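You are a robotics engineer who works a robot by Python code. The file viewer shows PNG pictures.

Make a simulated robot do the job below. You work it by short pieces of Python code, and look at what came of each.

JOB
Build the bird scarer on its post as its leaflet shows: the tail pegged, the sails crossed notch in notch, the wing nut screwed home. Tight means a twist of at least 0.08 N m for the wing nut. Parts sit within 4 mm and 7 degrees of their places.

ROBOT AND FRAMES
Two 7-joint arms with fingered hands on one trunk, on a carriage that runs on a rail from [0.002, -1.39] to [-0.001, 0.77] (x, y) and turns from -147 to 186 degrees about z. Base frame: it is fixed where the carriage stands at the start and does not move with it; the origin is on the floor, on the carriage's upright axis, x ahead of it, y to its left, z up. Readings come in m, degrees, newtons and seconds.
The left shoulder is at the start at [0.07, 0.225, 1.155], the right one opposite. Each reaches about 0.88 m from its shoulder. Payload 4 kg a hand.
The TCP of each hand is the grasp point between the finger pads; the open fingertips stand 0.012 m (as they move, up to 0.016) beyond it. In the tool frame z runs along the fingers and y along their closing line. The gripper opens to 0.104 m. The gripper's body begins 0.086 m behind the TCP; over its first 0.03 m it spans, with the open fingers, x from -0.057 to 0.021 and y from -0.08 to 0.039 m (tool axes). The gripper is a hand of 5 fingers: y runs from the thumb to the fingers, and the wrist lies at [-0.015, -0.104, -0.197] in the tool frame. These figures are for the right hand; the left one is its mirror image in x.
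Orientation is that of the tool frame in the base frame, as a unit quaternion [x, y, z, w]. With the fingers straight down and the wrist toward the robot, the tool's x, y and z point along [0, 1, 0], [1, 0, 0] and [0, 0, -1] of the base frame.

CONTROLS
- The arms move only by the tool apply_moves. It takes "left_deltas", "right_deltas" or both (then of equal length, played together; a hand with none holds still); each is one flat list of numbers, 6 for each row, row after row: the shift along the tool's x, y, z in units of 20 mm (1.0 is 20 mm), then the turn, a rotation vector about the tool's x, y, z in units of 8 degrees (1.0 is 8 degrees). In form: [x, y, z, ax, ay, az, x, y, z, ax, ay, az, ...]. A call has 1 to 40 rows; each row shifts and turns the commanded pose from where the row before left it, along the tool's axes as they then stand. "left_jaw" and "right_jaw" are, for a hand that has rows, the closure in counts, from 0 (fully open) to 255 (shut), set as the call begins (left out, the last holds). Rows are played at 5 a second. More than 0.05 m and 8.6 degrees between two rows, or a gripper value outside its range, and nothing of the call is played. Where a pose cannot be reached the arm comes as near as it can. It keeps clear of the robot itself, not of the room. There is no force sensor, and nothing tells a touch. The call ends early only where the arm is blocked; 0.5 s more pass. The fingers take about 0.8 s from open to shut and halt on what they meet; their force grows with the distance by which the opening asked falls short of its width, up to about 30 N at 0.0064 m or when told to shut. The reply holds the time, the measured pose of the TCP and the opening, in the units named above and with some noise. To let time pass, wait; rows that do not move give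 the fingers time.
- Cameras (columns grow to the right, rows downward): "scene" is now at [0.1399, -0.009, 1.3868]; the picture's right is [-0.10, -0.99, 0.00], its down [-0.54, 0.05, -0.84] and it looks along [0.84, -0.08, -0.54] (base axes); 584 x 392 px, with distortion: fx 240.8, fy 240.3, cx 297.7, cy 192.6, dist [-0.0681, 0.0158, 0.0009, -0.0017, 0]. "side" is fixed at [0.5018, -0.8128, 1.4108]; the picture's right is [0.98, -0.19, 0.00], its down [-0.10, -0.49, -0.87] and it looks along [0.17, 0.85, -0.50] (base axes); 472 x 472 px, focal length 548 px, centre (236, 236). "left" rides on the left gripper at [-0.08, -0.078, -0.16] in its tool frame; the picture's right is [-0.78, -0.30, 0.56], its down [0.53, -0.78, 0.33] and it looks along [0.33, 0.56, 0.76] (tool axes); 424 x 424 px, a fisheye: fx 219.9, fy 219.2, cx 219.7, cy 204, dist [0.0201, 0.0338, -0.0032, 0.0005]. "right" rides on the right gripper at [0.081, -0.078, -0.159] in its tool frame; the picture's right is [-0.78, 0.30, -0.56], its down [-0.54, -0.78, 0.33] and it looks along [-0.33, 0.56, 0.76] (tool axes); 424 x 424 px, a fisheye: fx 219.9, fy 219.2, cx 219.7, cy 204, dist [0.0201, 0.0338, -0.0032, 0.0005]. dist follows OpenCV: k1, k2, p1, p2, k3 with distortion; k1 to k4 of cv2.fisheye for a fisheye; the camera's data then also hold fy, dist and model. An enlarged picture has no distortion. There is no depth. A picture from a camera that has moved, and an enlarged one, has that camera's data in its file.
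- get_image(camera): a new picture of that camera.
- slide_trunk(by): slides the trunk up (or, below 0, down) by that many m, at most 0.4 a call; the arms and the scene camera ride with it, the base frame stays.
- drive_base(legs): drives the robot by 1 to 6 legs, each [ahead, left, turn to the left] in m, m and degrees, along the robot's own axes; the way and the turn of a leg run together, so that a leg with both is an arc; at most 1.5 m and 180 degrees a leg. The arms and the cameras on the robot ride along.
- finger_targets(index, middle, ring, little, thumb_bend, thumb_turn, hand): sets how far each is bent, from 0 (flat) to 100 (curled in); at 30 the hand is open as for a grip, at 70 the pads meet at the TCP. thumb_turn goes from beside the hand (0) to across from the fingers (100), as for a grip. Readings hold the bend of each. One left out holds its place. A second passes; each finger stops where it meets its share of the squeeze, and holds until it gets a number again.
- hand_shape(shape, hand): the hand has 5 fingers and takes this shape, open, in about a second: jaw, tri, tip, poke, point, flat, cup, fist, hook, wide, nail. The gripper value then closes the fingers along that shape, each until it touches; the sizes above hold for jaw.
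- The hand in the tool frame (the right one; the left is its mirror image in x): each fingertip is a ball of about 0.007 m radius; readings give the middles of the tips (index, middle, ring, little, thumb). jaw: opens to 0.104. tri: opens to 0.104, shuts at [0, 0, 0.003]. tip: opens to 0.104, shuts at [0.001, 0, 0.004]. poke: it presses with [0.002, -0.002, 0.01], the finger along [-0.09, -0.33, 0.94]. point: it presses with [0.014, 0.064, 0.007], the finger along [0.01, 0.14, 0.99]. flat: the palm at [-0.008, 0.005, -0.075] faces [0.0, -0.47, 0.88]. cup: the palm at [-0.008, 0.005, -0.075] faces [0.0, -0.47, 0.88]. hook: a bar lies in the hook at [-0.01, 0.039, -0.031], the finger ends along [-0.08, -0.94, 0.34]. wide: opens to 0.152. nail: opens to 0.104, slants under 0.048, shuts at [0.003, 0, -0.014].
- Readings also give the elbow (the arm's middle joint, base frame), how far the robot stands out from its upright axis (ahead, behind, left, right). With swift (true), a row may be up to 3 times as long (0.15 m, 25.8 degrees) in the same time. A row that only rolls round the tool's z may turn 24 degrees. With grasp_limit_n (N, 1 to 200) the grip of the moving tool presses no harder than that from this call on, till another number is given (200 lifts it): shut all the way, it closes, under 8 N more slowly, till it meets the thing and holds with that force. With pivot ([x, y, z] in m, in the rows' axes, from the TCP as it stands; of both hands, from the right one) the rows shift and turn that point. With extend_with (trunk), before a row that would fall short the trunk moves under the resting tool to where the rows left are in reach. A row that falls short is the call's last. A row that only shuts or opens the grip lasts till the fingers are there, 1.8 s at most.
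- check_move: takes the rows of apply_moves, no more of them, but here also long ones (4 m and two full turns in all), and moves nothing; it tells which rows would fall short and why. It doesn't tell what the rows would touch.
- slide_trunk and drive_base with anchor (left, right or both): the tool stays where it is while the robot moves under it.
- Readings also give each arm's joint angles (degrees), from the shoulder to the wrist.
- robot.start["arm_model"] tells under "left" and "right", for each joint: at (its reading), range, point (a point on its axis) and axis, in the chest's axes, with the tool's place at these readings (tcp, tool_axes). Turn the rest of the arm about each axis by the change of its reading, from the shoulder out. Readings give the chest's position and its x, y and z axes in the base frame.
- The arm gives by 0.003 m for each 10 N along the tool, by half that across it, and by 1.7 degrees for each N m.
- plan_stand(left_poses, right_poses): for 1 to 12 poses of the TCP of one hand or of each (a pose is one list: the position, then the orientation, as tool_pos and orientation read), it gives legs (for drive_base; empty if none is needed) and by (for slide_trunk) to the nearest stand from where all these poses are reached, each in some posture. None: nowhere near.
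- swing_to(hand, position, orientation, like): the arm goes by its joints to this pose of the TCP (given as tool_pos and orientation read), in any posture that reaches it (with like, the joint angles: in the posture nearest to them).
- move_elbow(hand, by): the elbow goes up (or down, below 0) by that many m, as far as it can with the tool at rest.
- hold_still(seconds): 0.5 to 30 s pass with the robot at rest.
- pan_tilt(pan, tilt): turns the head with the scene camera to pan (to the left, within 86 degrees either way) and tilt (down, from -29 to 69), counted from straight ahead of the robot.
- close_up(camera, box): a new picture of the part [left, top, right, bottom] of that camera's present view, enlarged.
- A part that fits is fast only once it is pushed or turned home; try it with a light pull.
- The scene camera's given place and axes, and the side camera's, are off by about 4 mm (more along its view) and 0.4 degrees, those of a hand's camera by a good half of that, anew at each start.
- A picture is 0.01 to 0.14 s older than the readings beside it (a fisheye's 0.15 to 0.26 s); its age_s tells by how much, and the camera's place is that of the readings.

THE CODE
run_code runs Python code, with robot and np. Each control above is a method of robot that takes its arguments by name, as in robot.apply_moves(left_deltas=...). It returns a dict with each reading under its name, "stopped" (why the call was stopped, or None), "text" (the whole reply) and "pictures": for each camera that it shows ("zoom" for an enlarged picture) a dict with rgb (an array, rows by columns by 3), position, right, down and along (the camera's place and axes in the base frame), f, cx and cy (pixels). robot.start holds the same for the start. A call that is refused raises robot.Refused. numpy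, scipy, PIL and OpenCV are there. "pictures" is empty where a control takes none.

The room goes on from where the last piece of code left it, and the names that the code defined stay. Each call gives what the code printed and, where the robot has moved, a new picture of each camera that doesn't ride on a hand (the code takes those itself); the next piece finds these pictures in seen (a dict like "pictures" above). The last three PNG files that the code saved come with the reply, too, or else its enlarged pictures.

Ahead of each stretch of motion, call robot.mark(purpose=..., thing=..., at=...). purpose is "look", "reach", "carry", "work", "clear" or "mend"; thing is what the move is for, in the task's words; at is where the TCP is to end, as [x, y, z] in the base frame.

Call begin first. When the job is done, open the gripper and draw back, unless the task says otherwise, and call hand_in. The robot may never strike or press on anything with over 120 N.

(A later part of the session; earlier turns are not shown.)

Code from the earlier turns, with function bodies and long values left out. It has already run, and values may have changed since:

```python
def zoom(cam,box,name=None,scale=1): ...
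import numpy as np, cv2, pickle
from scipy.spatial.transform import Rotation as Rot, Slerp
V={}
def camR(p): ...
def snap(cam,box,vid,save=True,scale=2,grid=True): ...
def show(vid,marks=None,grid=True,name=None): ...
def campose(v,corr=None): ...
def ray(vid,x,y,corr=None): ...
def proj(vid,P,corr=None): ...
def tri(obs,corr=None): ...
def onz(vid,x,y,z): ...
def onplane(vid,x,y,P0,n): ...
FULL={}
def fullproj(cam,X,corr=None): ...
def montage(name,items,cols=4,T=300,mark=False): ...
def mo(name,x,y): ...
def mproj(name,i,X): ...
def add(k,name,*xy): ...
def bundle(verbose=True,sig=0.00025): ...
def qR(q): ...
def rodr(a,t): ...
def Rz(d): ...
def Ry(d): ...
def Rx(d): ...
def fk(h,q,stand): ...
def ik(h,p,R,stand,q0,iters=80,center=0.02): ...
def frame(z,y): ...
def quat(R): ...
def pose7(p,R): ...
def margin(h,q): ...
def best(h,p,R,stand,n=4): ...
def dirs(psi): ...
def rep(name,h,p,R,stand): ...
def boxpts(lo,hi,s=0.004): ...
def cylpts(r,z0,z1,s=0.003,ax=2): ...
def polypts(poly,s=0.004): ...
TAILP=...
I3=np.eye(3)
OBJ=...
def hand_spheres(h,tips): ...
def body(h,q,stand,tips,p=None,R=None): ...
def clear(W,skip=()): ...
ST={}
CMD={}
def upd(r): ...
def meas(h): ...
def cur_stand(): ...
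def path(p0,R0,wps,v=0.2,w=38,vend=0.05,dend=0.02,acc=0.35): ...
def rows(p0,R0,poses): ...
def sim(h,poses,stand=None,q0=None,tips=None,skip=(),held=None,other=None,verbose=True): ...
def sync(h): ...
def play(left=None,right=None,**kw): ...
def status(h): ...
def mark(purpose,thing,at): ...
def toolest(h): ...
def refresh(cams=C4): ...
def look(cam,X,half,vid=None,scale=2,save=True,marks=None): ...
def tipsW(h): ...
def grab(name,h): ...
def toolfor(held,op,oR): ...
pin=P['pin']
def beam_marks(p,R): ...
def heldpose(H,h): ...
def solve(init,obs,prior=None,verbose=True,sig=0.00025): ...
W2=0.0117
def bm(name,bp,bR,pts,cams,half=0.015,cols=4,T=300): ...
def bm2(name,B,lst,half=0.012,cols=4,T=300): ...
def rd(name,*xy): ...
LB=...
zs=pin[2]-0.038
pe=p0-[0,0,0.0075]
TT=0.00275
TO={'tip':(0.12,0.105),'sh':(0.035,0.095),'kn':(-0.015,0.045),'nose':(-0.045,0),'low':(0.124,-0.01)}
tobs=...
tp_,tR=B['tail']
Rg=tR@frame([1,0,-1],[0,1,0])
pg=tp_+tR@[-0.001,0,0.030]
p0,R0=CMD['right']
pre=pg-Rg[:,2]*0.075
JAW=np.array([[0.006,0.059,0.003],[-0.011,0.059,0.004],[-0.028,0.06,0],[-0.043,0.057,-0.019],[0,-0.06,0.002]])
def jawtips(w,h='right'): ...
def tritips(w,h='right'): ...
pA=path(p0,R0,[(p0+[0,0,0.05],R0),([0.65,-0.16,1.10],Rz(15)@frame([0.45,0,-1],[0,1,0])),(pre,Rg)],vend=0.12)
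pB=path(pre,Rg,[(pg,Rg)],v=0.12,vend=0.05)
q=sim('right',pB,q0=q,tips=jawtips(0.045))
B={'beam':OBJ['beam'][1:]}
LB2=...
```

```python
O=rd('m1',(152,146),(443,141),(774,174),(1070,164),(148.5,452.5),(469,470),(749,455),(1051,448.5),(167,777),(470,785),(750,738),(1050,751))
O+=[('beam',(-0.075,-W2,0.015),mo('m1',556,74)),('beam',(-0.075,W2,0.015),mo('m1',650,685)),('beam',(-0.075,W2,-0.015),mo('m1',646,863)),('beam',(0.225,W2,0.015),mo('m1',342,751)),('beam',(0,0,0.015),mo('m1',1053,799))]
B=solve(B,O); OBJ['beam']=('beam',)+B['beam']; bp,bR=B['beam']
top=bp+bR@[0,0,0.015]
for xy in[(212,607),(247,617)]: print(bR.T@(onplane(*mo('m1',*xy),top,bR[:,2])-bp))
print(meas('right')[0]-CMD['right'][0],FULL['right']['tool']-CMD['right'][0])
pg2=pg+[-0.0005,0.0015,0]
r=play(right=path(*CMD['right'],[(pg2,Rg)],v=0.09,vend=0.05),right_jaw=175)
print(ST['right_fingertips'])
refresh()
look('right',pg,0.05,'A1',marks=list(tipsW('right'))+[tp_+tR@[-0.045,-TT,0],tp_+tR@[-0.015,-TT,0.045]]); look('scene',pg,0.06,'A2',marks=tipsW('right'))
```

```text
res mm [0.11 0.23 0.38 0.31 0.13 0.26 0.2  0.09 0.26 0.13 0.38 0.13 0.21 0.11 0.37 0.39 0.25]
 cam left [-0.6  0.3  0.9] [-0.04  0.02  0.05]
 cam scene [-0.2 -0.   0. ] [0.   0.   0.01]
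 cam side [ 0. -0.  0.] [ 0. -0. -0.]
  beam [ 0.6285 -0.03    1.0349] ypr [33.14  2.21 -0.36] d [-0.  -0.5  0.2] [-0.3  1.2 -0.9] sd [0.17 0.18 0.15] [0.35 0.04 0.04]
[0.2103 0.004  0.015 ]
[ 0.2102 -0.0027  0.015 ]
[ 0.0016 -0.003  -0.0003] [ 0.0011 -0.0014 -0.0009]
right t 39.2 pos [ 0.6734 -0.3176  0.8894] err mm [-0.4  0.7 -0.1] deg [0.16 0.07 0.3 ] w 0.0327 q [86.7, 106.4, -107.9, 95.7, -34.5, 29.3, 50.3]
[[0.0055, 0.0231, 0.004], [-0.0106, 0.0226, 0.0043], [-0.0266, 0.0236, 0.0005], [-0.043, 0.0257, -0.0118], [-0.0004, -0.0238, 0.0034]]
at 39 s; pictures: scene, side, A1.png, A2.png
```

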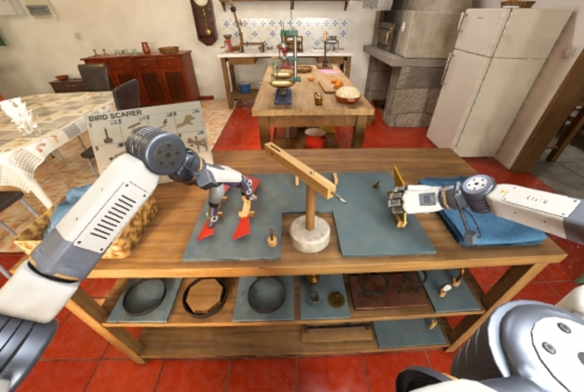

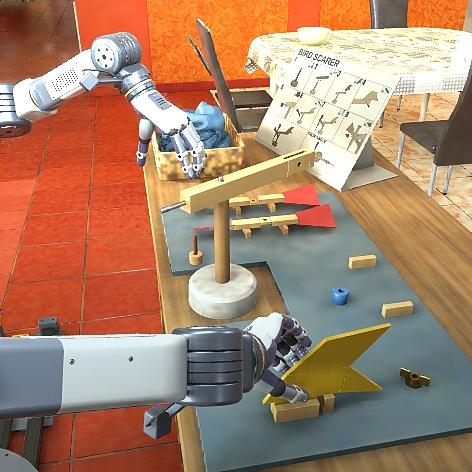

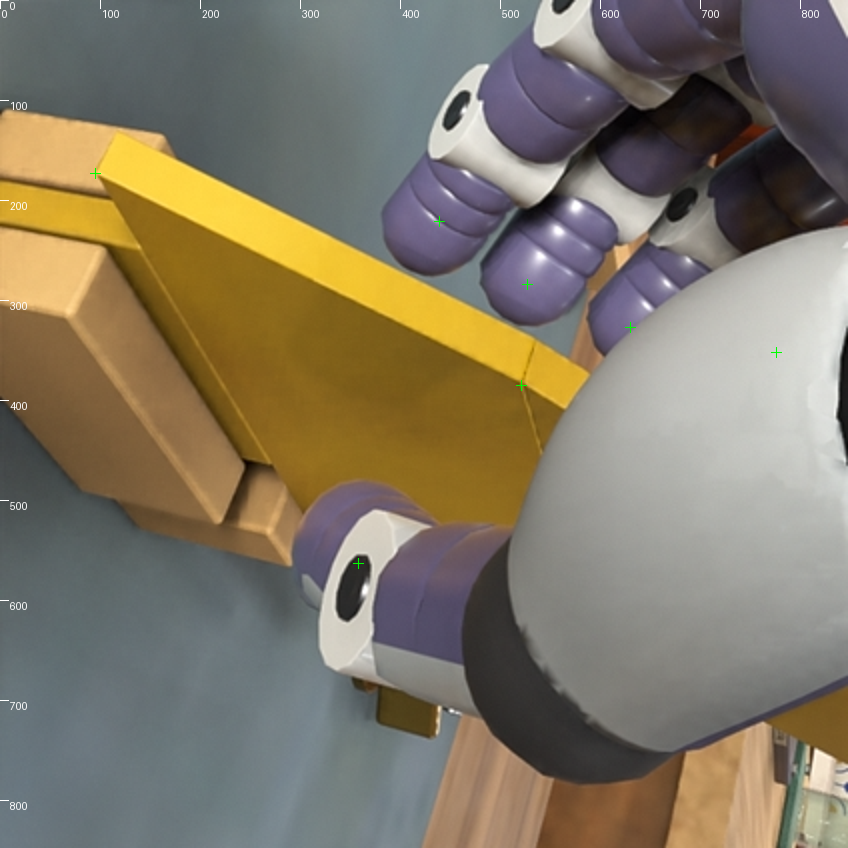

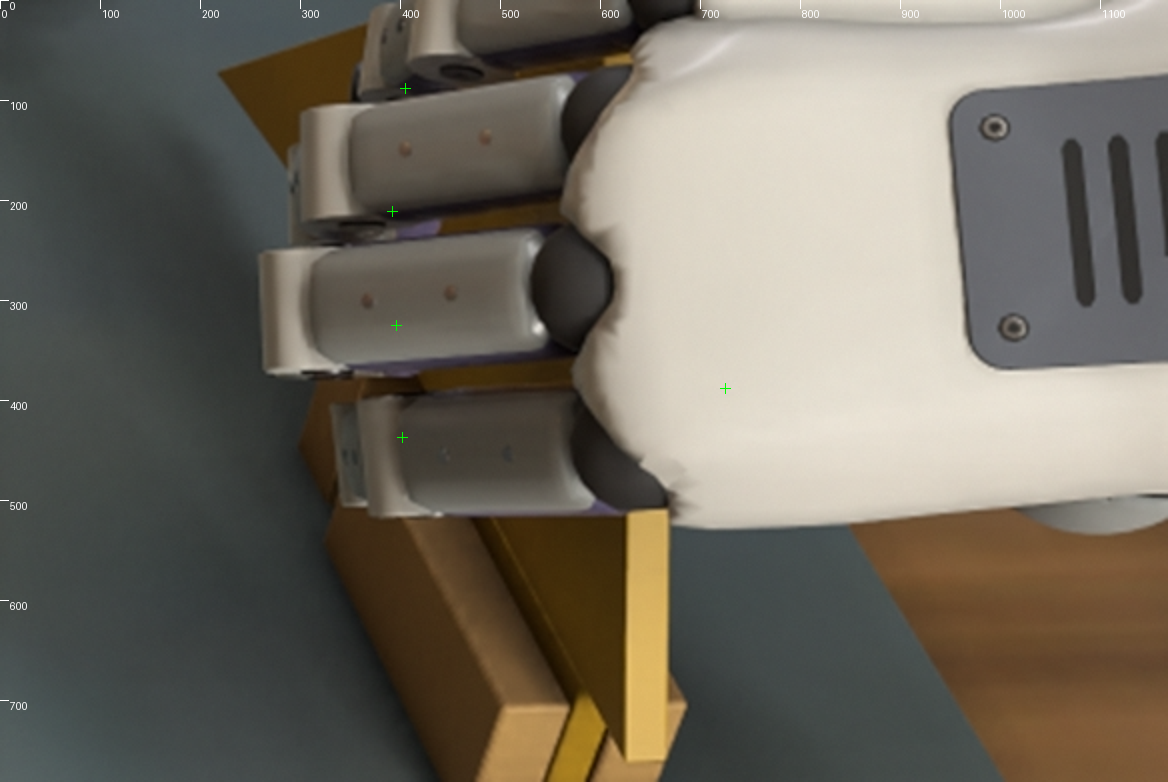

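```python
CMDp,CMDR=CMD['right']
r=play(right=[(CMDp+[0,-0.001,0],CMDR)],right_jaw=255,grasp_limit_n=15)
print(ST['right_fingertips'],ST['right_bend'])
refresh()
B={'tail':OBJ['tail'][1:]}
LT=[('side','tail',(0.12,-TT,0.105)),('side','tail',(0.124,-TT,-0.01)),('side','tail',(0.035,-TT,0.095)),('side','tail',(-0.045,-TT,0)),
    ('scene','tail',(0.12,TT,0.105)),('scene','tail',(-0.045,TT,0)),('scene','tail',(0.124,TT,-0.01)),('right','tail',(-0.045,-TT,0))]
bm2('m1',B,LT,half=0.02)
```

```text
right t 39.9 pos [ 0.6746 -0.3207  0.8896] err mm [ 0.8 -1.4  0.1] deg [0.16 0.07 0.3 ] w 0.0152 q [86.7, 106.4, -107.9, 95.4, -34.3, 29.6, 50.0]
[[0.0065, 0.0119, 0.0047], [-0.0108, 0.0138, 0.0042], [-0.0265, 0.0153, 0.0001], [-0.0421, 0.0165, -0.0117], [0.0, -0.0157, 0.0032]] [65.0, 65.0, 64.0, 65.0, 63.0, 100.0]
at 40 s; pictures: scene, side, m1.png
```

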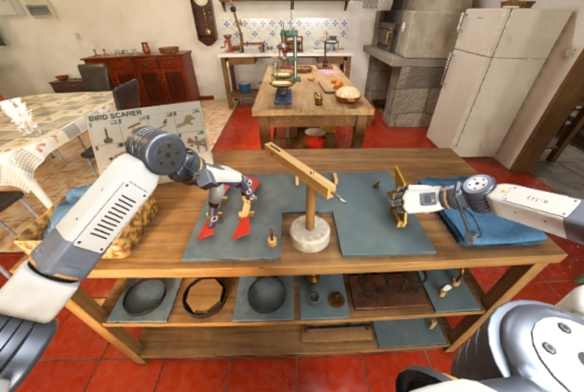

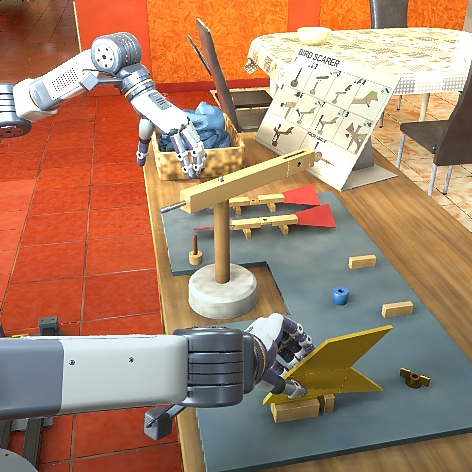

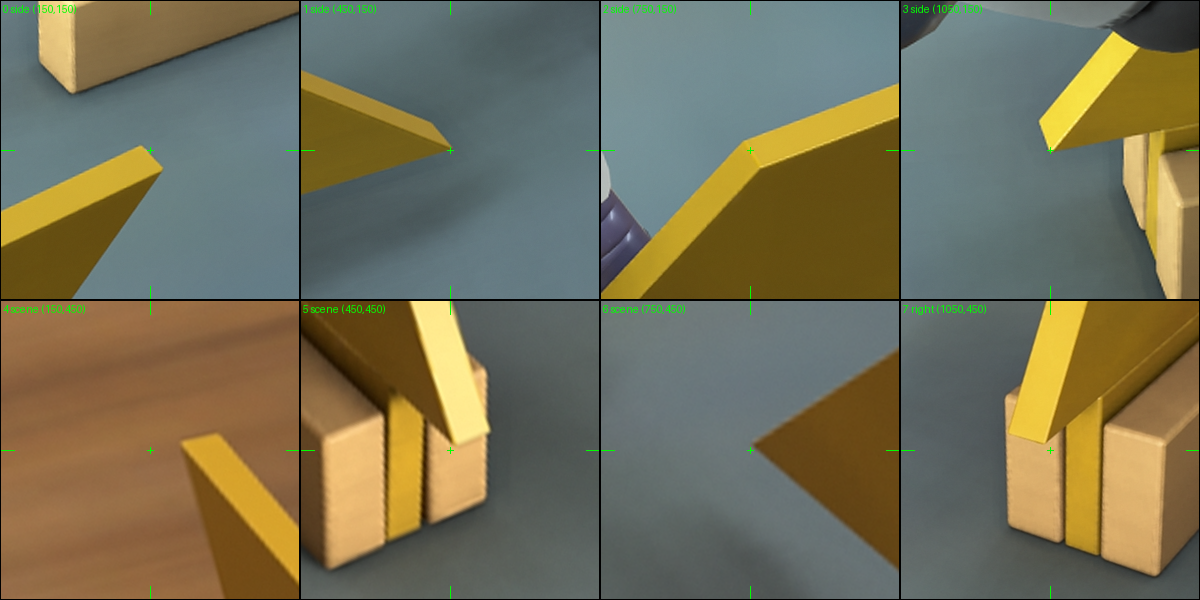

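```python
r=upd(robot.hold_still(seconds=0.8)); status('right')
print(ST['right_fingertips'],ST['right_bend'])
refresh(); bm2('m1',B,LT,half=0.02)
```

```text
right t 41.0 pos [ 0.6739 -0.3184  0.8889] err mm [ 0.1  0.9 -0.6] deg [ 0.18 -0.03  0.56] w 0.0008 q [86.7, 106.3, -107.8, 95.5, -34.5, 29.6, 50.1]
[[0.0055, 0.006, 0.0051], [-0.011, 0.0067, 0.003], [-0.0274, 0.0041, 0.0016], [-0.0435, 0.0038, -0.0126], [0.0002, -0.0111, 0.0033]] [70.0, 71.0, 71.0, 71.0, 67.0, 100.0]
at 41 s; pictures: scene, side, m1.png
```

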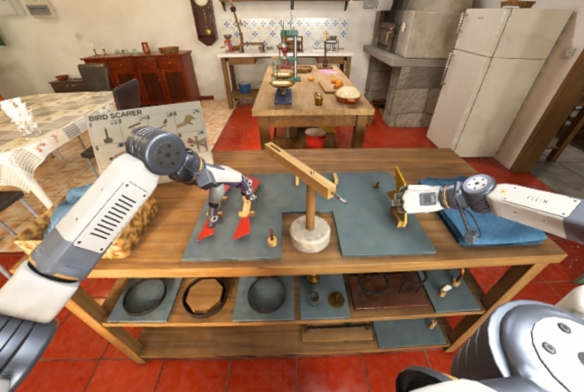

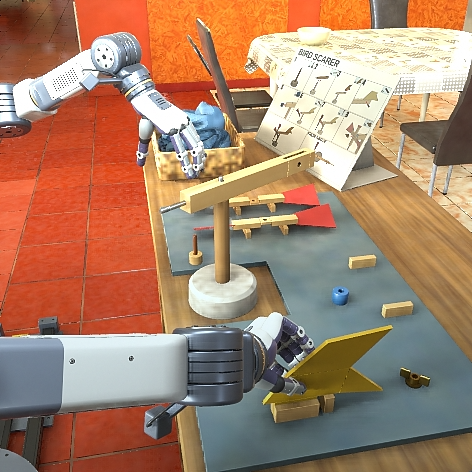

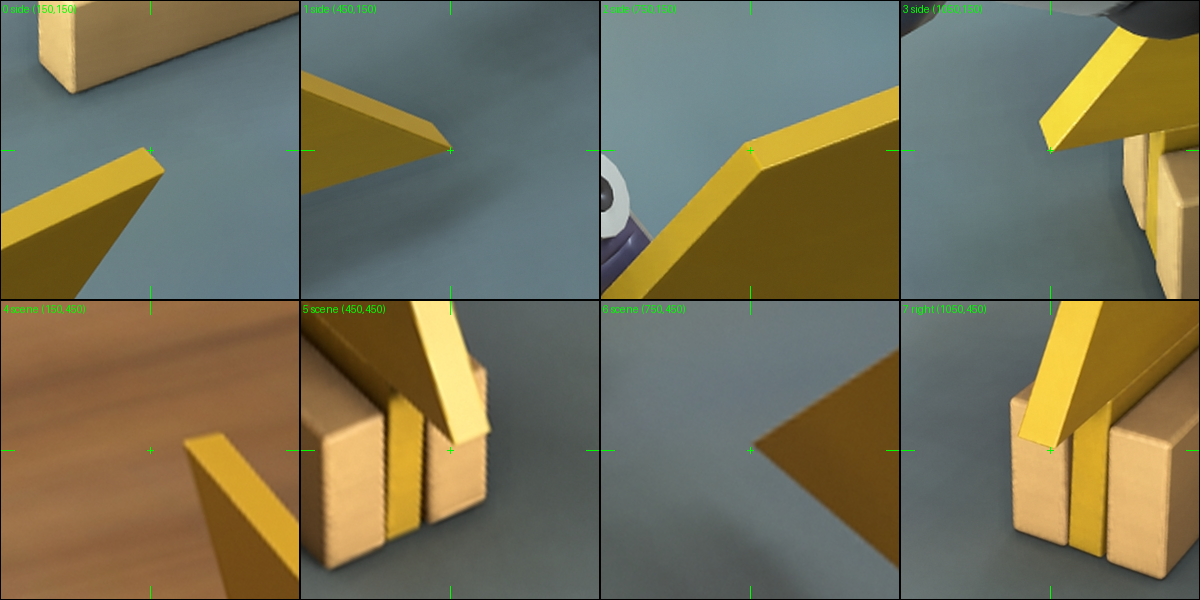

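```python
HT=grab('tail','right'); p0,R0=CMD['right']
mark('carry','tail',[0.777,0.068,1.08])
r=play(right=path(p0,R0,[(p0+[0,0,0.05],R0)],v=0.06,vend=0.06))
print(ST['right_fingertips'],ST['right_bend'])
refresh()
tp_,tR=heldpose(HT,'right')
tm=[tp_+tR@np.array([x,-TT,z]) for x,z in TAILP]
look('side',tp_+tR@[0.035,0,0.03],0.11,'A1',marks=tm); look('scene',tp_+tR@[0.0,0,0.03],0.1,'A2',marks=tm); look('right',tp_+tR@[0.0,0,0.0],0.07,'A3',marks=tm)
```

```text
right t 42.4 pos [ 0.6732 -0.3202  0.9398] err mm [-0.6 -0.9  0.3] deg [-0.12 -0.03  0.06] w 0.0001 q [81.1, 108.8, -95.7, 98.3, -41.5, 33.3, 60.6]
[[0.0059, 0.0061, 0.0056], [-0.0102, 0.0055, 0.0039], [-0.026, 0.0027, -0.0007], [-0.0424, 0.0017, -0.0121], [0.0013, -0.0095, 0.0027]] [69.0, 71.0, 71.0, 72.0, 68.0, 100.0]
at 42 s; pictures: scene, side, A1.png, A2.png, A3.png
```

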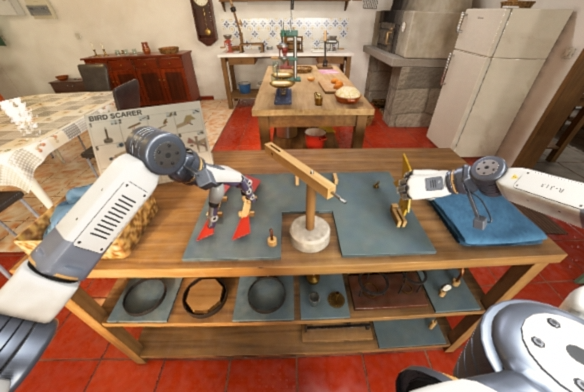

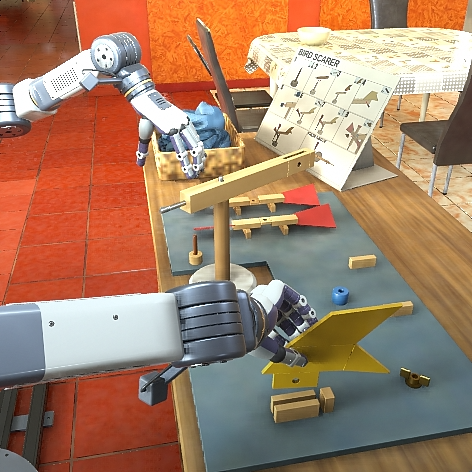

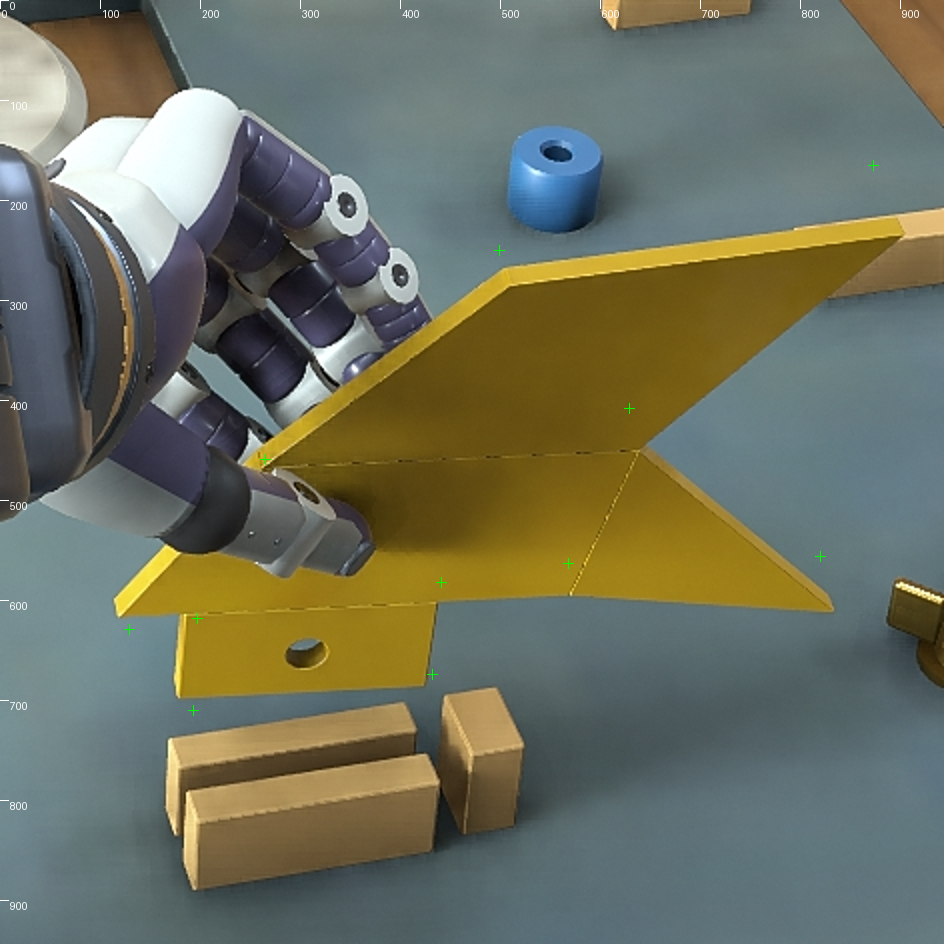

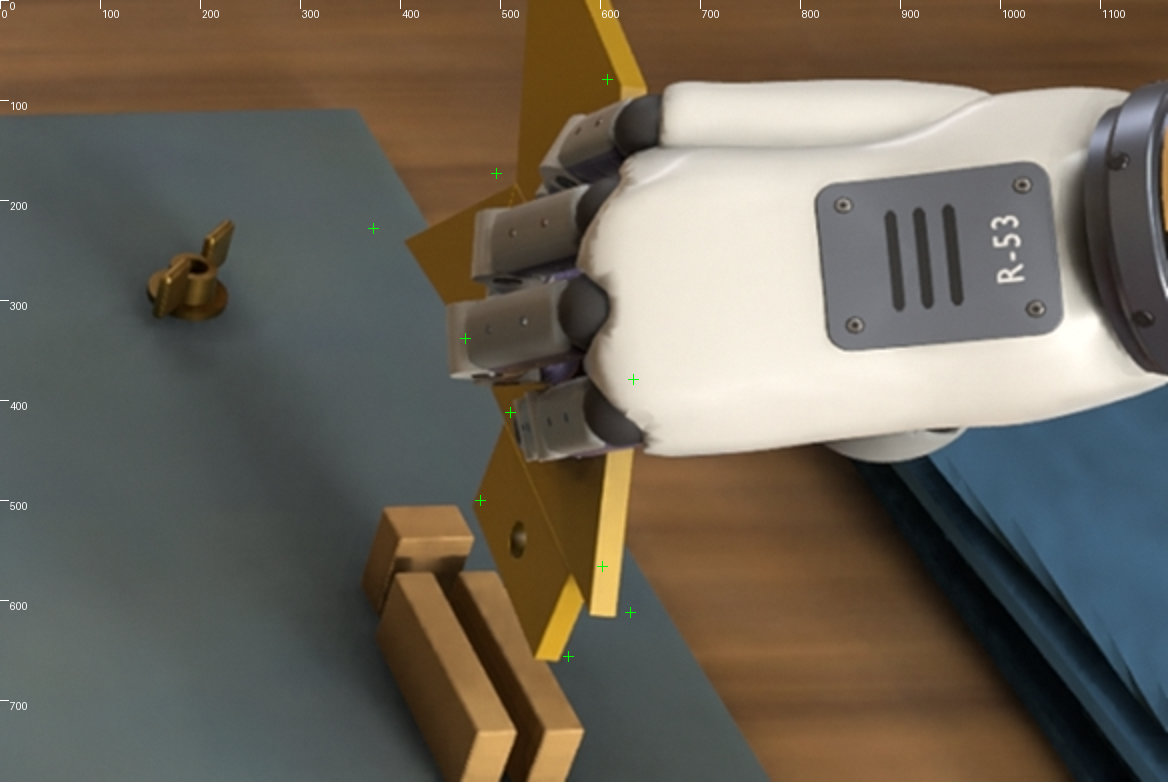

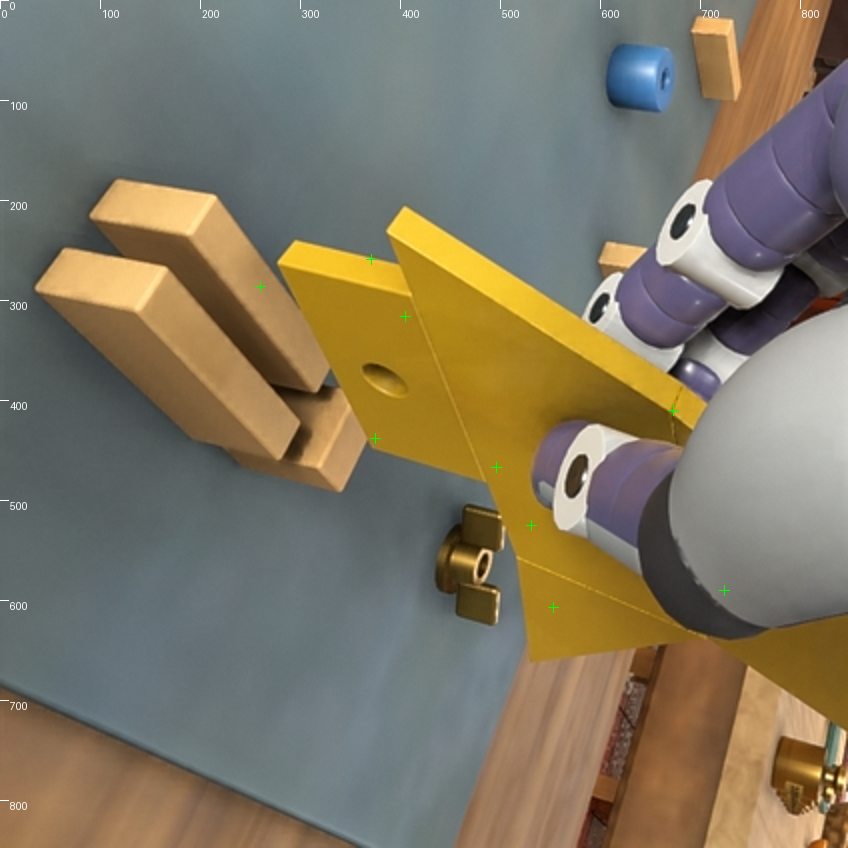

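```python
TT=0.0029
O=[('tail',(-0.045,-TT,0),('A1',119,618)),('tail',(0.124,-TT,-0.01),('A1',834,611)),('tail',(0.12,-TT,0.105),('A1',905,235)),('tail',(0.035,-TT,0.095),('A1',510,286)),('tail',(0.07,-TT,0.045),('A1',640,450)),('tail',(0,-TT,-0.015),('A1',307,653)),
 ('tail',(-0.045,TT,0),('A2',590,615)),('tail',(-0.045,-TT,0),('A2',615,617)),('tail',(0.124,TT,-0.01),('A2',404,242)),('tail',(0,TT,-0.015),('A2',518,540)),
 ('tail',(-0.045,-TT,0),('A3',386,231)),('tail',(-0.045,TT,0),('A3',405,205)),('tail',(0.124,-TT,-0.01),('A3',531,662)),('tail',(0,-TT,-0.015),('A3',385,380))]
B=solve({'tail':(tp_,tR)},O); tp_,tR=B['tail']; OBJ['tail']=('tail',tp_,tR)
for o in[('A1',179,699),('A1',426,686),('A1',437,603),('A1',185,615),('A3',276,264),('A3',372,447)]: print(tR.T@(onplane(*o,tp_-tR[:,1]*TT,tR[:,1])-tp_))
HT=grab('tail','right'); print(HT)
bp,bR=OBJ['beam'][1:]
def tail_at(h): return bp+bR@[0.18,0,0.015+0.0285+h],bR
pe,Re=toolfor(HT,*tail_at(0.012)); p0,R0=CMD['right']; print(pe)
Rm=Rot.from_matrix(np.array([R0,Re])).mean().as_matrix()
pA=path(p0,R0,[([0.70,-0.27,1.06],R0),([0.75,-0.09,1.145],Rm),(pe+[0,0,0.015],Re),(pe,Re)],v=0.16,vend=0.04)
q=sim('right',pA,held=HT,other=body('left',ST['left_joint angles'],cur_stand(),ST['left_fingertips']))
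print(robot.check_move(right_deltas=rows(p0,R0,pA))['text'])
```

```text
res mm [0.45 0.08 0.56 0.1  0.19 0.14 0.28 0.34 0.68 0.12 0.19 0.24 0.73 0.28]
 cam right [ 1.9  0.4 -1.8] [0.   0.17 0.07]
 cam scene [-0.2 -0.1  0.1] [-0.01 -0.02 -0.02]
 cam side [-0.  0.  0.] [0. 0. 0.]
  tail [ 0.6735 -0.3211  0.9091] ypr [-6.52  0.91  3.01] d [-1.9 -1.2 -0.4] [ 3.1  0.7 -6.7] sd [0.22 0.34 0.36] [0.18 0.08 0.08]
[-0.0293 -0.0029 -0.0283]
[ 0.0291 -0.0029 -0.0282]
[ 0.029  -0.0029 -0.0005]
[-0.0294 -0.0029 -0.0003]
[-0.0295 -0.0029 -0.0264]
[ 0.0286 -0.0029 -0.0261]
('tail', array([ 0.0218, -0.0017,  0.0212]), array([[-0.691 , -0.1201, -0.7128],
       [-0.1154,  0.9918, -0.0553],
       [ 0.7136,  0.044 , -0.6992]]))
[0.7795 0.0732 1.1136]
right 21 rows; ik err 0.0000 margin (np.float64(37.17463772759987), 17, array([ 89.,  45., -58.,  58., -72.,  78.,  76.])) end q [ 87.  45. -59.  58. -71.  76.  75.] elbow [ 0.499 -0.246  1.153]
  clear: {'beam': (55, 20, 23), 'held-beam': (12, 20, 599), 'held-room': (58, 0, 93)}
every row is in reach
right fingertips at the last pose, as now bent (base frame): [[0.776, 0.077, 1.106], [0.784, 0.083, 1.117], [0.792, 0.089, 1.132], [0.794, 0.09, 1.151], [0.787, 0.066, 1.111]]
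at 42 s; pictures: scene, side
```

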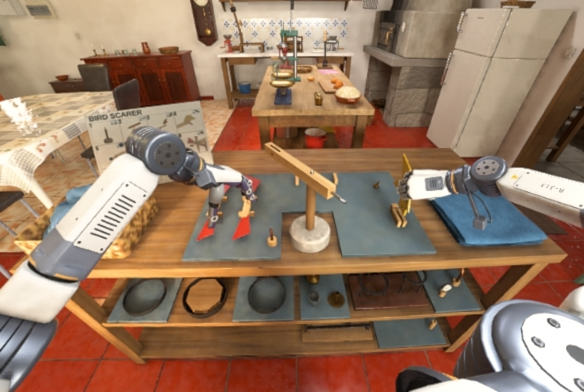

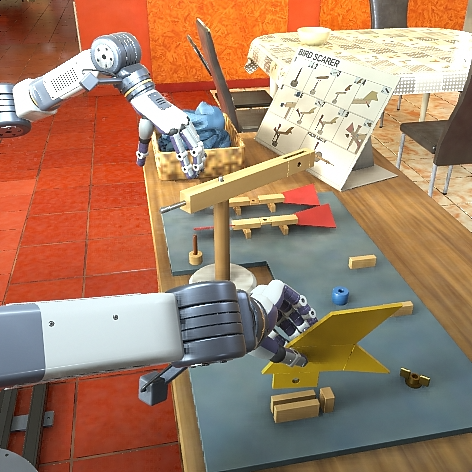

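```python
mark('carry','tail',toolfor(HT,*tail_at(-0.0285))[0])
r=play(right=pA+[pA[-1]])
print(ST['right_fingertips'],ST['right_bend'])
refresh()
B={'tail':heldpose(HT,'right'),'beam':(bp,bR)}
TZ=-0.0283; SW=0.0035
LT=[('right','tail',(-0.029,-TT,TZ)),('right','tail',(0.029,-TT,TZ)),('right','tail',(-0.045,-TT,0)),('right','beam',(0.15,-SW,0.015)),
    ('left','tail',(-0.029,TT,TZ)),('left','tail',(0.029,TT,TZ)),('left','tail',(0.12,TT,0.105)),('left','beam',(0.18,W2,0)),
    ('scene','tail',(-0.029,TT,TZ)),('scene','tail',(0.124,TT,-0.01)),('scene','tail',(0.12,TT,0.105)),('scene','beam',(0.18,W2,0))]
bm2('m1',B,LT,half=0.016)
look('side',bp+bR@[0.2,0,0.06],0.12,'A1')
```

```text
right t 47.0 pos [0.779  0.0724 1.1149] err mm [-0.5 -0.8  1.3] deg [-0.23  0.02 -0.08] w 0.0001 q [88.1, 45.2, -60.9, 58.7, -69.4, 75.7, 74.7]
[[0.0076, 0.0061, 0.0051], [-0.0102, 0.0055, 0.0039], [-0.0278, 0.0025, 0.0001], [-0.0423, 0.0017, -0.0131], [0.0013, -0.0095, 0.0027]] [69.0, 70.0, 71.0, 72.0, 68.0, 100.0]
at 47 s; pictures: scene, side, m1.png, A1.png
```

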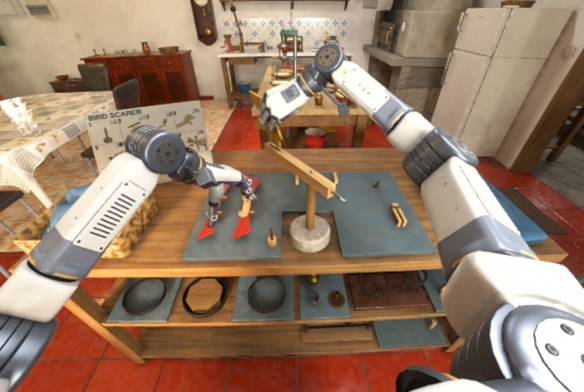

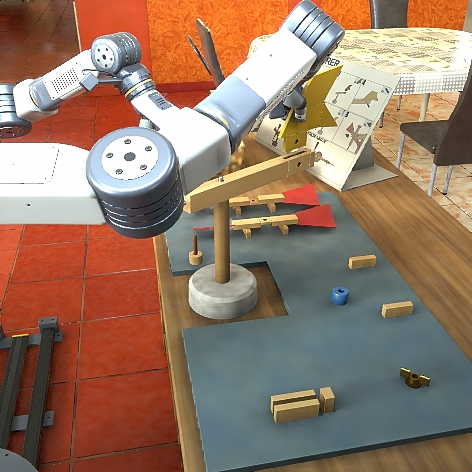

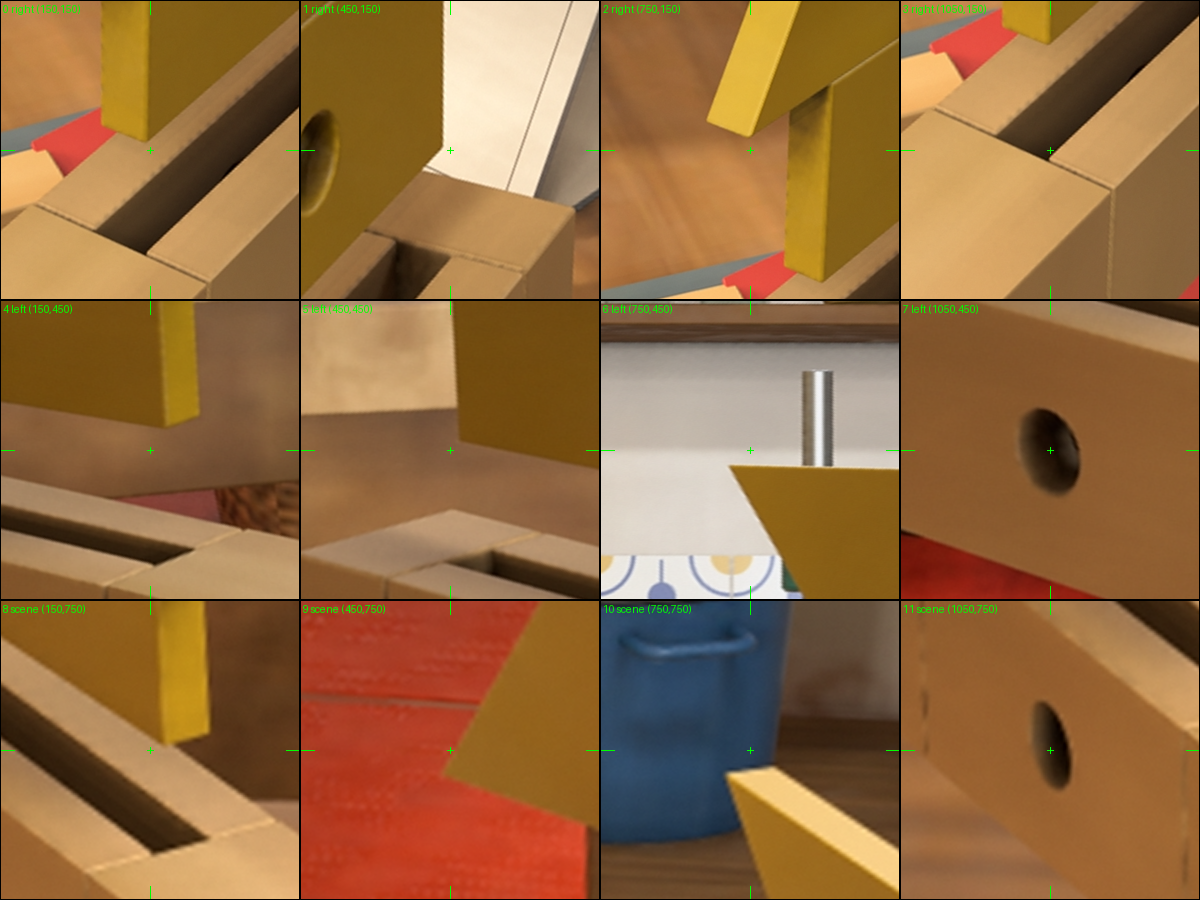

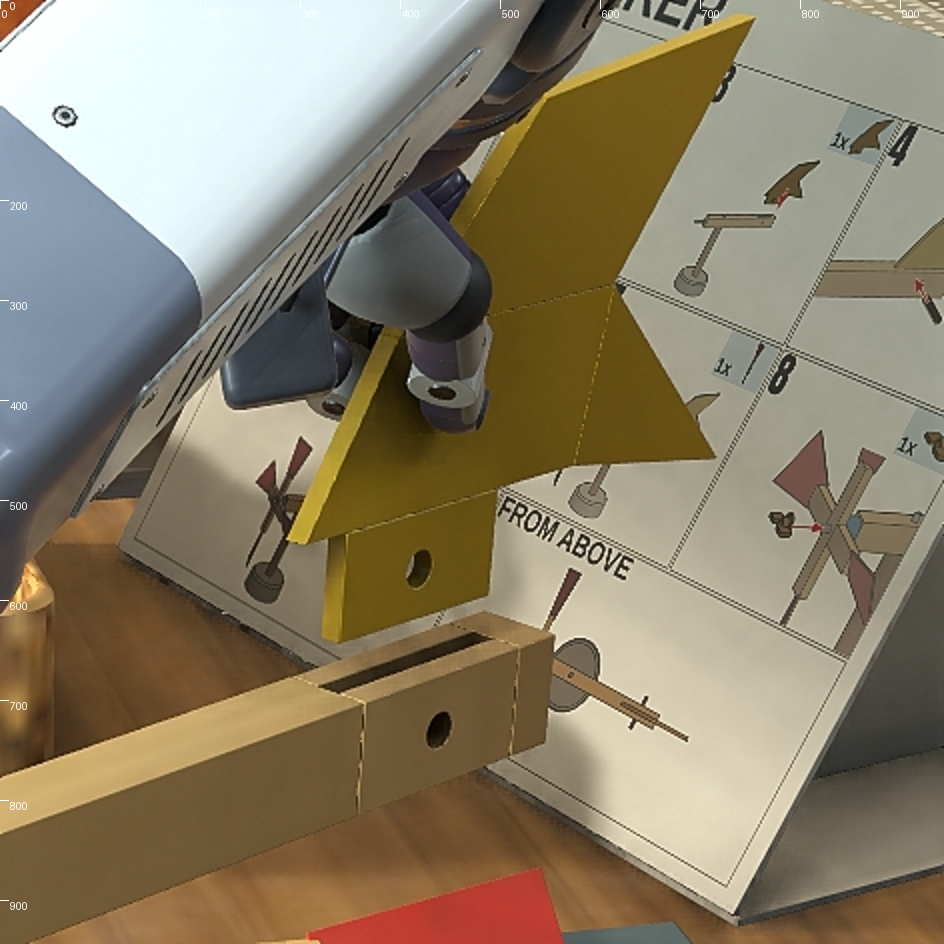

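```python
def ob(b,m,name,x,y): return (b,m,mo(name,x,y))
O=rd('m1',(147,143),(443,148),(751,138),(1050,159),(165,428),(460,441),(729,465),(1049,452),(164,746),(443,775),(727,773),(1051,745))
O+=[ob('tail',(-0.029,TT,TZ),'m1',101,126),ob('beam',(0.15,-SW,0.015),'m1',147,254),ob('beam',(0.15,SW,0.015),'m1',96,232),ob('beam',(0.21,SW,0.015),'m1',396,238),ob('beam',(0.21,-SW,0.015),'m1',449,255),ob('beam',(0.225,-W2,0.015),'m1',575,208),
    ob('tail',(-0.029,-TT,TZ),'m1',200,415),ob('beam',(0.15,SW,0.015),'m1',153,565),ob('beam',(0.15,-SW,0.015),'m1',195,549),ob('beam',(0.21,-SW,0.015),'m1',491,549),ob('beam',(0.21,SW,0.015),'m1',446,564),
    ob('tail',(-0.029,-TT,TZ),'m1',210,733),ob('beam',(0.15,SW,0.015),'m1',153,854),ob('beam',(0.15,-SW,0.015),'m1',208,838),
    ('tail',(0,-TT,-0.015),('A1',419,569)),('beam',(0.18,-W2,0),('A1',439,730)),('tail',(0.124,-TT,-0.01),('A1',716,459)),('tail',(0.12,-TT,0.105),('A1',755,17)),('tail',(-0.045,-TT,0),('A1',306,545))]
BPRI={'beam':(0.0004,(0.3,0.1,0.1))}
B=solve(B,O,prior=BPRI)
def rel(B,a,b):
    p=B[b][1].T@(B[a][0]-B[b][0]); R=B[b][1].T@B[a][1]; return p,R
def tabrep(B):
    p,R=rel(B,'tail','beam'); print('front',((p+R@[-0.029,0,TZ]-[0.151,0,0.015])*1000).round(2),'rear',((p+R@[0.029,0,TZ]-[0.209,0,0.015])*1000).round(2),'rot',np.degrees(Rot.from_matrix(R).as_rotvec()).round(2))
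tabrep(B)
```

```text
res mm [0.67 0.98 0.41 0.41 0.47 0.55 0.3  0.18 0.72 0.21 0.6  0.93 0.54 0.49 0.66 0.29 0.81 0.44 0.5  0.5  0.5  0.25 0.48 0.75 0.66 0.73 0.58 1.3  0.16
 0.81 0.61]
 cam left [-0.7  0.1 -0.6] [-0.06  0.03  0.08]
 cam right [-0.1  0.3 -0.4] [ 0.04 -0.06 -0.06]
 cam scene [-0.6  0.1 -0.1] [0.   0.01 0.02]
 cam side [ 0.  -0.   0.1] [ 0. -0. -0.]
  tail [0.78   0.0696 1.0839] ypr [33.95  3.57 -0.85] d [-0.8  0.2  0.5] [-0.5  1.4  0.8] sd [0.27 0.23 0.19] [0.12 0.06 0.09]
  beam [ 0.6286 -0.0299  1.0343] ypr [33.22  2.37 -0.39] d [ 0.2  0.1 -0.5] [-0.   0.2  0.1] sd [0.26 0.27 0.26] [0.26 0.07 0.08]
front [-1.68 -0.71 14.33] rear [-1.7   0.04 13.12] rot [-0.5   1.19  0.75]
at 47 s; pictures: none, as the robot has not moved
```

```python
def free(O,B,D=None):
    D=D or solve.D; G={}
    for b,m,o in O: G.setdefault((b,tuple(np.round(m,4))),[]).append(o)
    for (b,m),os in G.items():
        A=np.zeros((3,3)); bb=np.zeros(3); rs=[]
        for o in os:
            p,d=ray(*o); dd=D[V[o[0]]['cam']]; p=p+dd[:3]; d=d+np.cross(dd[3:],d); rs.append((p,d)); M=np.eye(3)-np.outer(d,d); A+=M; bb+=M@p
        Xm=B[b][0]+B[b][1]@np.array(m) if b else np.array(m); Rb=B[b][1] if b else I3
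        s=' '.join(V[o[0]]['cam'][:2]+str((Rb.T@((p+d*((Xm-p)@d))-Xm)*1000).round(1)) for o,(p,d) in zip(os,rs))
        if len({V[o[0]]['cam'] for o in os})>1: s+=' TRI'+str((Rb.T@(np.linalg.solve(A,bb)-Xm)*1000).round(1))
        print(b,np.array(m)*1000,s)
free(O,B)
```

```text
tail [-29.   -2.9 -28.3] ri[0.4 0.1 0.5] le[-0.  -0.2  0.5] sc[-0.2  0.2 -0.7] TRI[-0.   0.1  0.2]
tail [ 29.   -2.9 -28.3] ri[ 0.5 -0.   0.8]
tail [-45.   -2.9   0. ] ri[ 0.3 -0.   0.3] si[-0.  -0.3 -0.6] TRI[ 2.7  1.9 -1.6]
beam [150.   -3.5  15. ] ri[-0.1 -0.3 -0.3] ri[-0.2 -0.2 -0.4] le[ 0.2  0.3 -0.4] sc[ 0.4 -0.   0.6] TRI[ 0.2 -0.1 -0.2]
tail [-29.    2.9 -28.3] le[ 0.1 -0.1  0.5] sc[-0.3  0.2 -0.7] ri[0.3 0.1 0.4] TRI[-0.   0.1  0.1]
tail [ 29.    2.9 -28.3] le[ 0.1 -0.1  0.5]
tail [120.    2.9 105. ] le[-0.2 -0.2  0. ] sc[-0.2 -0.2 -0.5] TRI[-1.2  0.4 -0.2]
beam [180.   11.7   0. ] le[ 0.   0.1 -0.1] sc[ 0.4 -0.2  0.8] TRI[ 1.3 -0.9 -0.3]
tail [124.    2.9 -10. ] sc[-0.1  0.  -0.2]
beam [150.    3.5  15. ] ri[-0.2 -0.4 -0.5] le[ 0.2  0.3 -0.3] sc[ 0.3 -0.1  0.6] TRI[ 0.4 -0.2 -0.2]
beam [210.    3.5  15. ] ri[-0.2  0.1 -0.2] le[-0.3 -0.1 -0.4] TRI[-0.4  0.  -0.2]
beam [210.   -3.5  15. ] ri[-0.5  0.5 -0.4] le[-0.1 -0.  -0.2] TRI[-0.7  0.4 -0.1]
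beam [225.  -11.7  15. ] ri[-0.2 -0.  -0.4]
tail [  0.   -2.9 -15. ] si[-0.2  0.1 -0.5]
beam [180.  -11.7   0. ] si[0.5 0.1 1.2]
tail [124.   -2.9 -10. ] si[ 0.1 -0.1 -0.1]
tail [120.   -2.9 105. ] si[-0.4  0.6 -0.4]
at 47 s; pictures: none, as the robot has not moved
```

```python
bp,bR=OBJ['beam'][1:]
pr_,Rr_=rel(B,'tail','beam'); pr_=pr_-[0,0,0.001]
OBJ['tail']=('tail',bp+bR@pr_,bR@Rr_); HT=grab('tail','right')
def tail_corner(h,pitch,x=0.1511,y=0):
    R=bR@Ry(pitch); return bp+bR@[x,y,0.015+h]-R@[-0.029,0,TZ],R
def settle(t=0.5):
    upd(robot.hold_still(seconds=t)); refresh()
pe,Re=toolfor(HT,*tail_corner(0.003,-3))
r=play(right=path(*CMD['right'],[(pe,Re)],v=0.025,w=8,vend=0.02)); settle(); status('right')
print(ST['right_fingertips'])
B={'tail':heldpose(HT,'right'),'beam':(bp,bR)}
LT=[('right','tail',(-0.029,-TT,TZ)),('right','tail',(0.029,-TT,TZ)),('left','tail',(-0.029,TT,TZ)),('left','tail',(0.029,TT,TZ)),
    ('scene','tail',(-0.029,TT,TZ)),('scene','tail',(0.029,TT,TZ)),('side','tail',(-0.029,-TT,TZ)),('side','tail',(0.029,-TT,TZ)),
    ('scene','tail',(0.12,TT,0.105)),('side','tail',(0.12,-TT,0.105)),('side','tail',(0.124,-TT,-0.01)),('right','tail',(-0.045,-TT,0))]
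bm2('m1',B,LT,half=0.012)
```

```text
right t 48.3 pos [0.7767 0.0693 1.1066] err mm [-0.6 -2.2  1.2] deg [-0.1  -0.    0.26] w 0.0001 q [84.6, 48.5, -59.5, 64.6, -69.1, 70.2, 73.8]
right t 48.8 pos [0.7768 0.0695 1.1063] err mm [-0.5 -2.   0.9] deg [-0.28  0.05  0.33] w 0.0001 q [84.6, 48.5, -59.5, 64.5, -69.0, 70.2, 73.7]
[[0.0076, 0.0061, 0.0051], [-0.0102, 0.0055, 0.0039], [-0.0278, 0.0025, 0.0001], [-0.043, 0.0012, -0.0134], [0.0013, -0.0095, 0.0027]]
at 49 s; pictures: scene, side, m1.png
```

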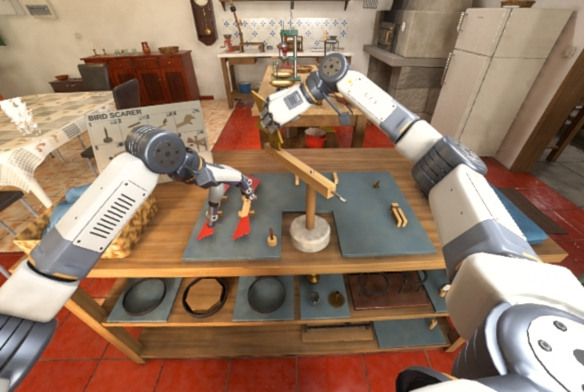

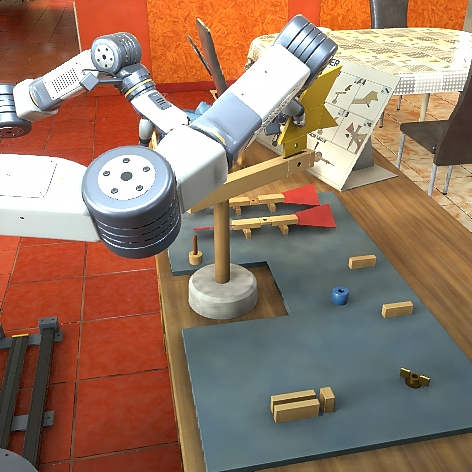

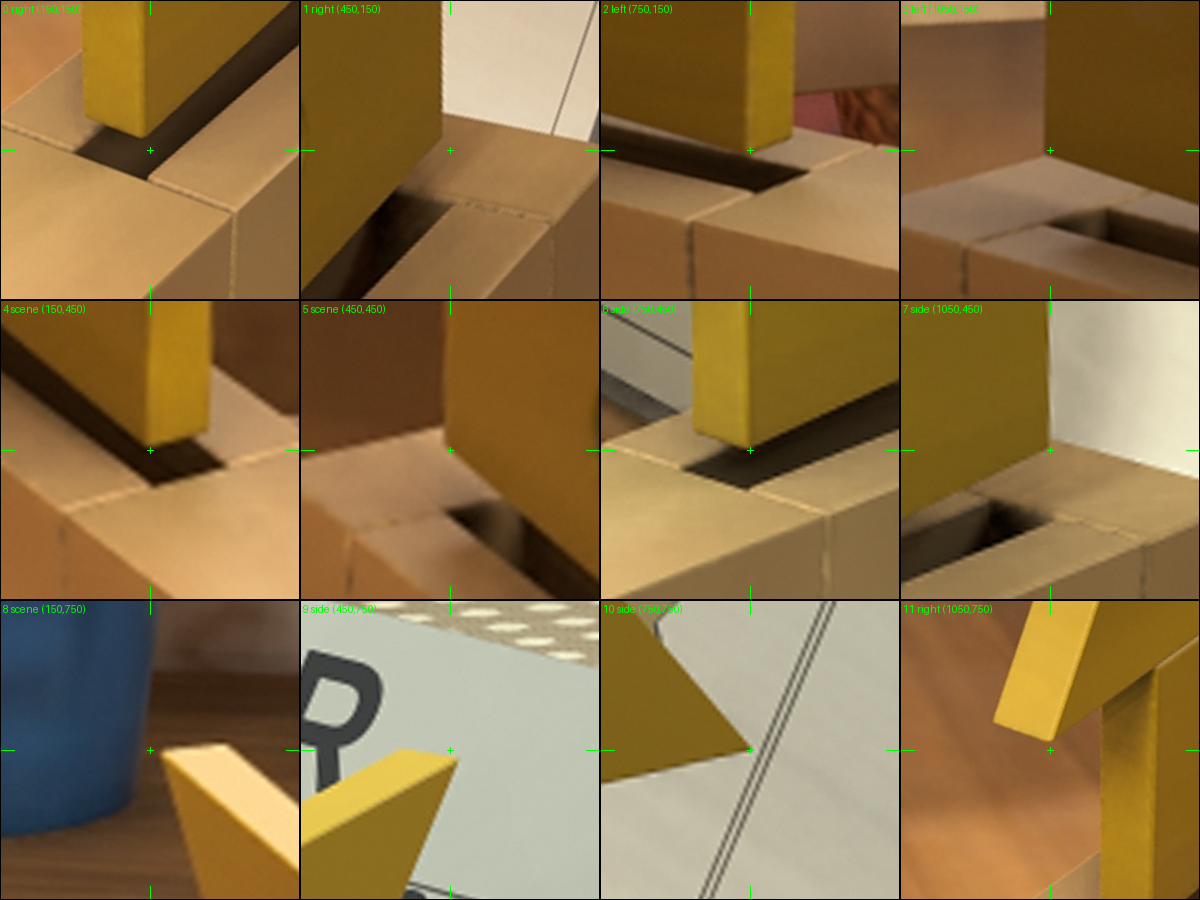

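```python
O=rd('m1',(145,139),(443,136),(749,152),(1045,154),(147,448),(444,443),(748,448),(1050,448),(162,753),(459,759),(753,748),(1053,742))
O+=[ob('tail',(-0.029,TT,TZ),'m1',83,116),ob('beam',(0.15,-SW,0.015),'m1',147,179),ob('beam',(0.15,SW,0.015),'m1',76,152),ob('beam',(0.21,-SW,0.015),'m1',456,203),
    ob('tail',(-0.029,-TT,TZ),'m1',793,138),ob('beam',(0.15,SW,0.015),'m1',754,193),ob('beam',(0.15,-SW,0.015),'m1',811,172),ob('beam',(0.21,-SW,0.015),'m1',1107,207),ob('beam',(0.21,SW,0.015),'m1',1047,224),
    ob('tail',(-0.029,-TT,TZ),'m1',210,430),ob('beam',(0.15,SW,0.015),'m1',153,487),ob('beam',(0.15,-SW,0.015),'m1',227,466),ob('beam',(0.21,SW,0.015),'m1',445,510),
    ob('tail',(-0.029,TT,TZ),'m1',692,430),ob('beam',(0.15,-SW,0.015),'m1',748,489),ob('beam',(0.15,SW,0.015),'m1',682,468),ob('beam',(0.21,-SW,0.015),'m1',1054,519),ob('beam',(0.21,SW,0.015),'m1',990,497)]
B=solve(B,O,prior=BPRI); tabrep(B)
```

```text
res mm [0.13 0.3  0.27 0.21 0.1  0.43 0.04 0.19 0.42 0.51 0.39 0.29 0.25 0.07 0.18 0.09 0.11 0.41 0.31 0.21 0.44 0.07 0.03 0.15 0.3  0.11 0.22 0.26 0.56
 0.25]
 cam left [-0.4  0.2  0.4] [-0.   -0.01  0.04]
 cam right [-0.1 -0.4 -0.4] [-0.04  0.02 -0.03]
 cam scene [-0.3  0.2 -0. ] [0.01 0.01 0.01]
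 cam side [ 0. -0.  0.] [-0. -0. -0.]
  tail [0.7796 0.0692 1.0756] ypr [33.17 -0.72  0.2 ] d [ 0.5  0.2 -0.1] [0.6 0.1 0. ] sd [0.27 0.23 0.19] [0.14 0.07 0.11]
  beam [ 0.6286 -0.0299  1.0349] ypr [33.15  2.19 -0.33] d [0.1 0.1 0. ] [ 0. -0.  0.] sd [0.26 0.27 0.25] [0.29 0.07 0.07]
front [0.41 0.34 2.88] rear [0.34 0.35 5.82] rot [ 0.53 -2.91  0.02]
at 49 s; pictures: none, as the robot has not moved
```

```python
pr_,Rr_=rel(B,'tail','beam'); OBJ['tail']=('tail',bp+bR@pr_,bR@Rr_); HT=grab('tail','right')
w=[toolfor(HT,*tail_corner(0.001,-3)),toolfor(HT,*tail_corner(-0.005,-2.5)),toolfor(HT,*tail_corner(-0.012,-0.5))]
r=play(right=path(*CMD['right'],w,v=0.012,w=5,vend=0.012)); settle()
B={'tail':heldpose(HT,'right'),'beam':(bp,bR)}
LT=[('right','beam',(0.15,-SW,0.015)),('left','beam',(0.18,W2,0)),('side','beam',(0.18,-W2,0)),('scene','beam',(0.15,SW,0.015)),
    ('scene','tail',(0.12,TT,0.105)),('side','tail',(0.12,-TT,0.105)),('side','tail',(0.124,-TT,-0.01)),('right','tail',(-0.045,-TT,0))]
bm2('m1',B,LT,half=0.025)
```

```text
right t 50.5 pos [0.7779 0.0725 1.0929] err mm [-0.7  0.1  3.6] deg [ 0.13 -0.39 -0.1 ] w 0.0011 q [84.1, 47.7, -60.3, 63.5, -69.4, 70.6, 74.2]
at 51 s; pictures: scene, side, m1.png
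```

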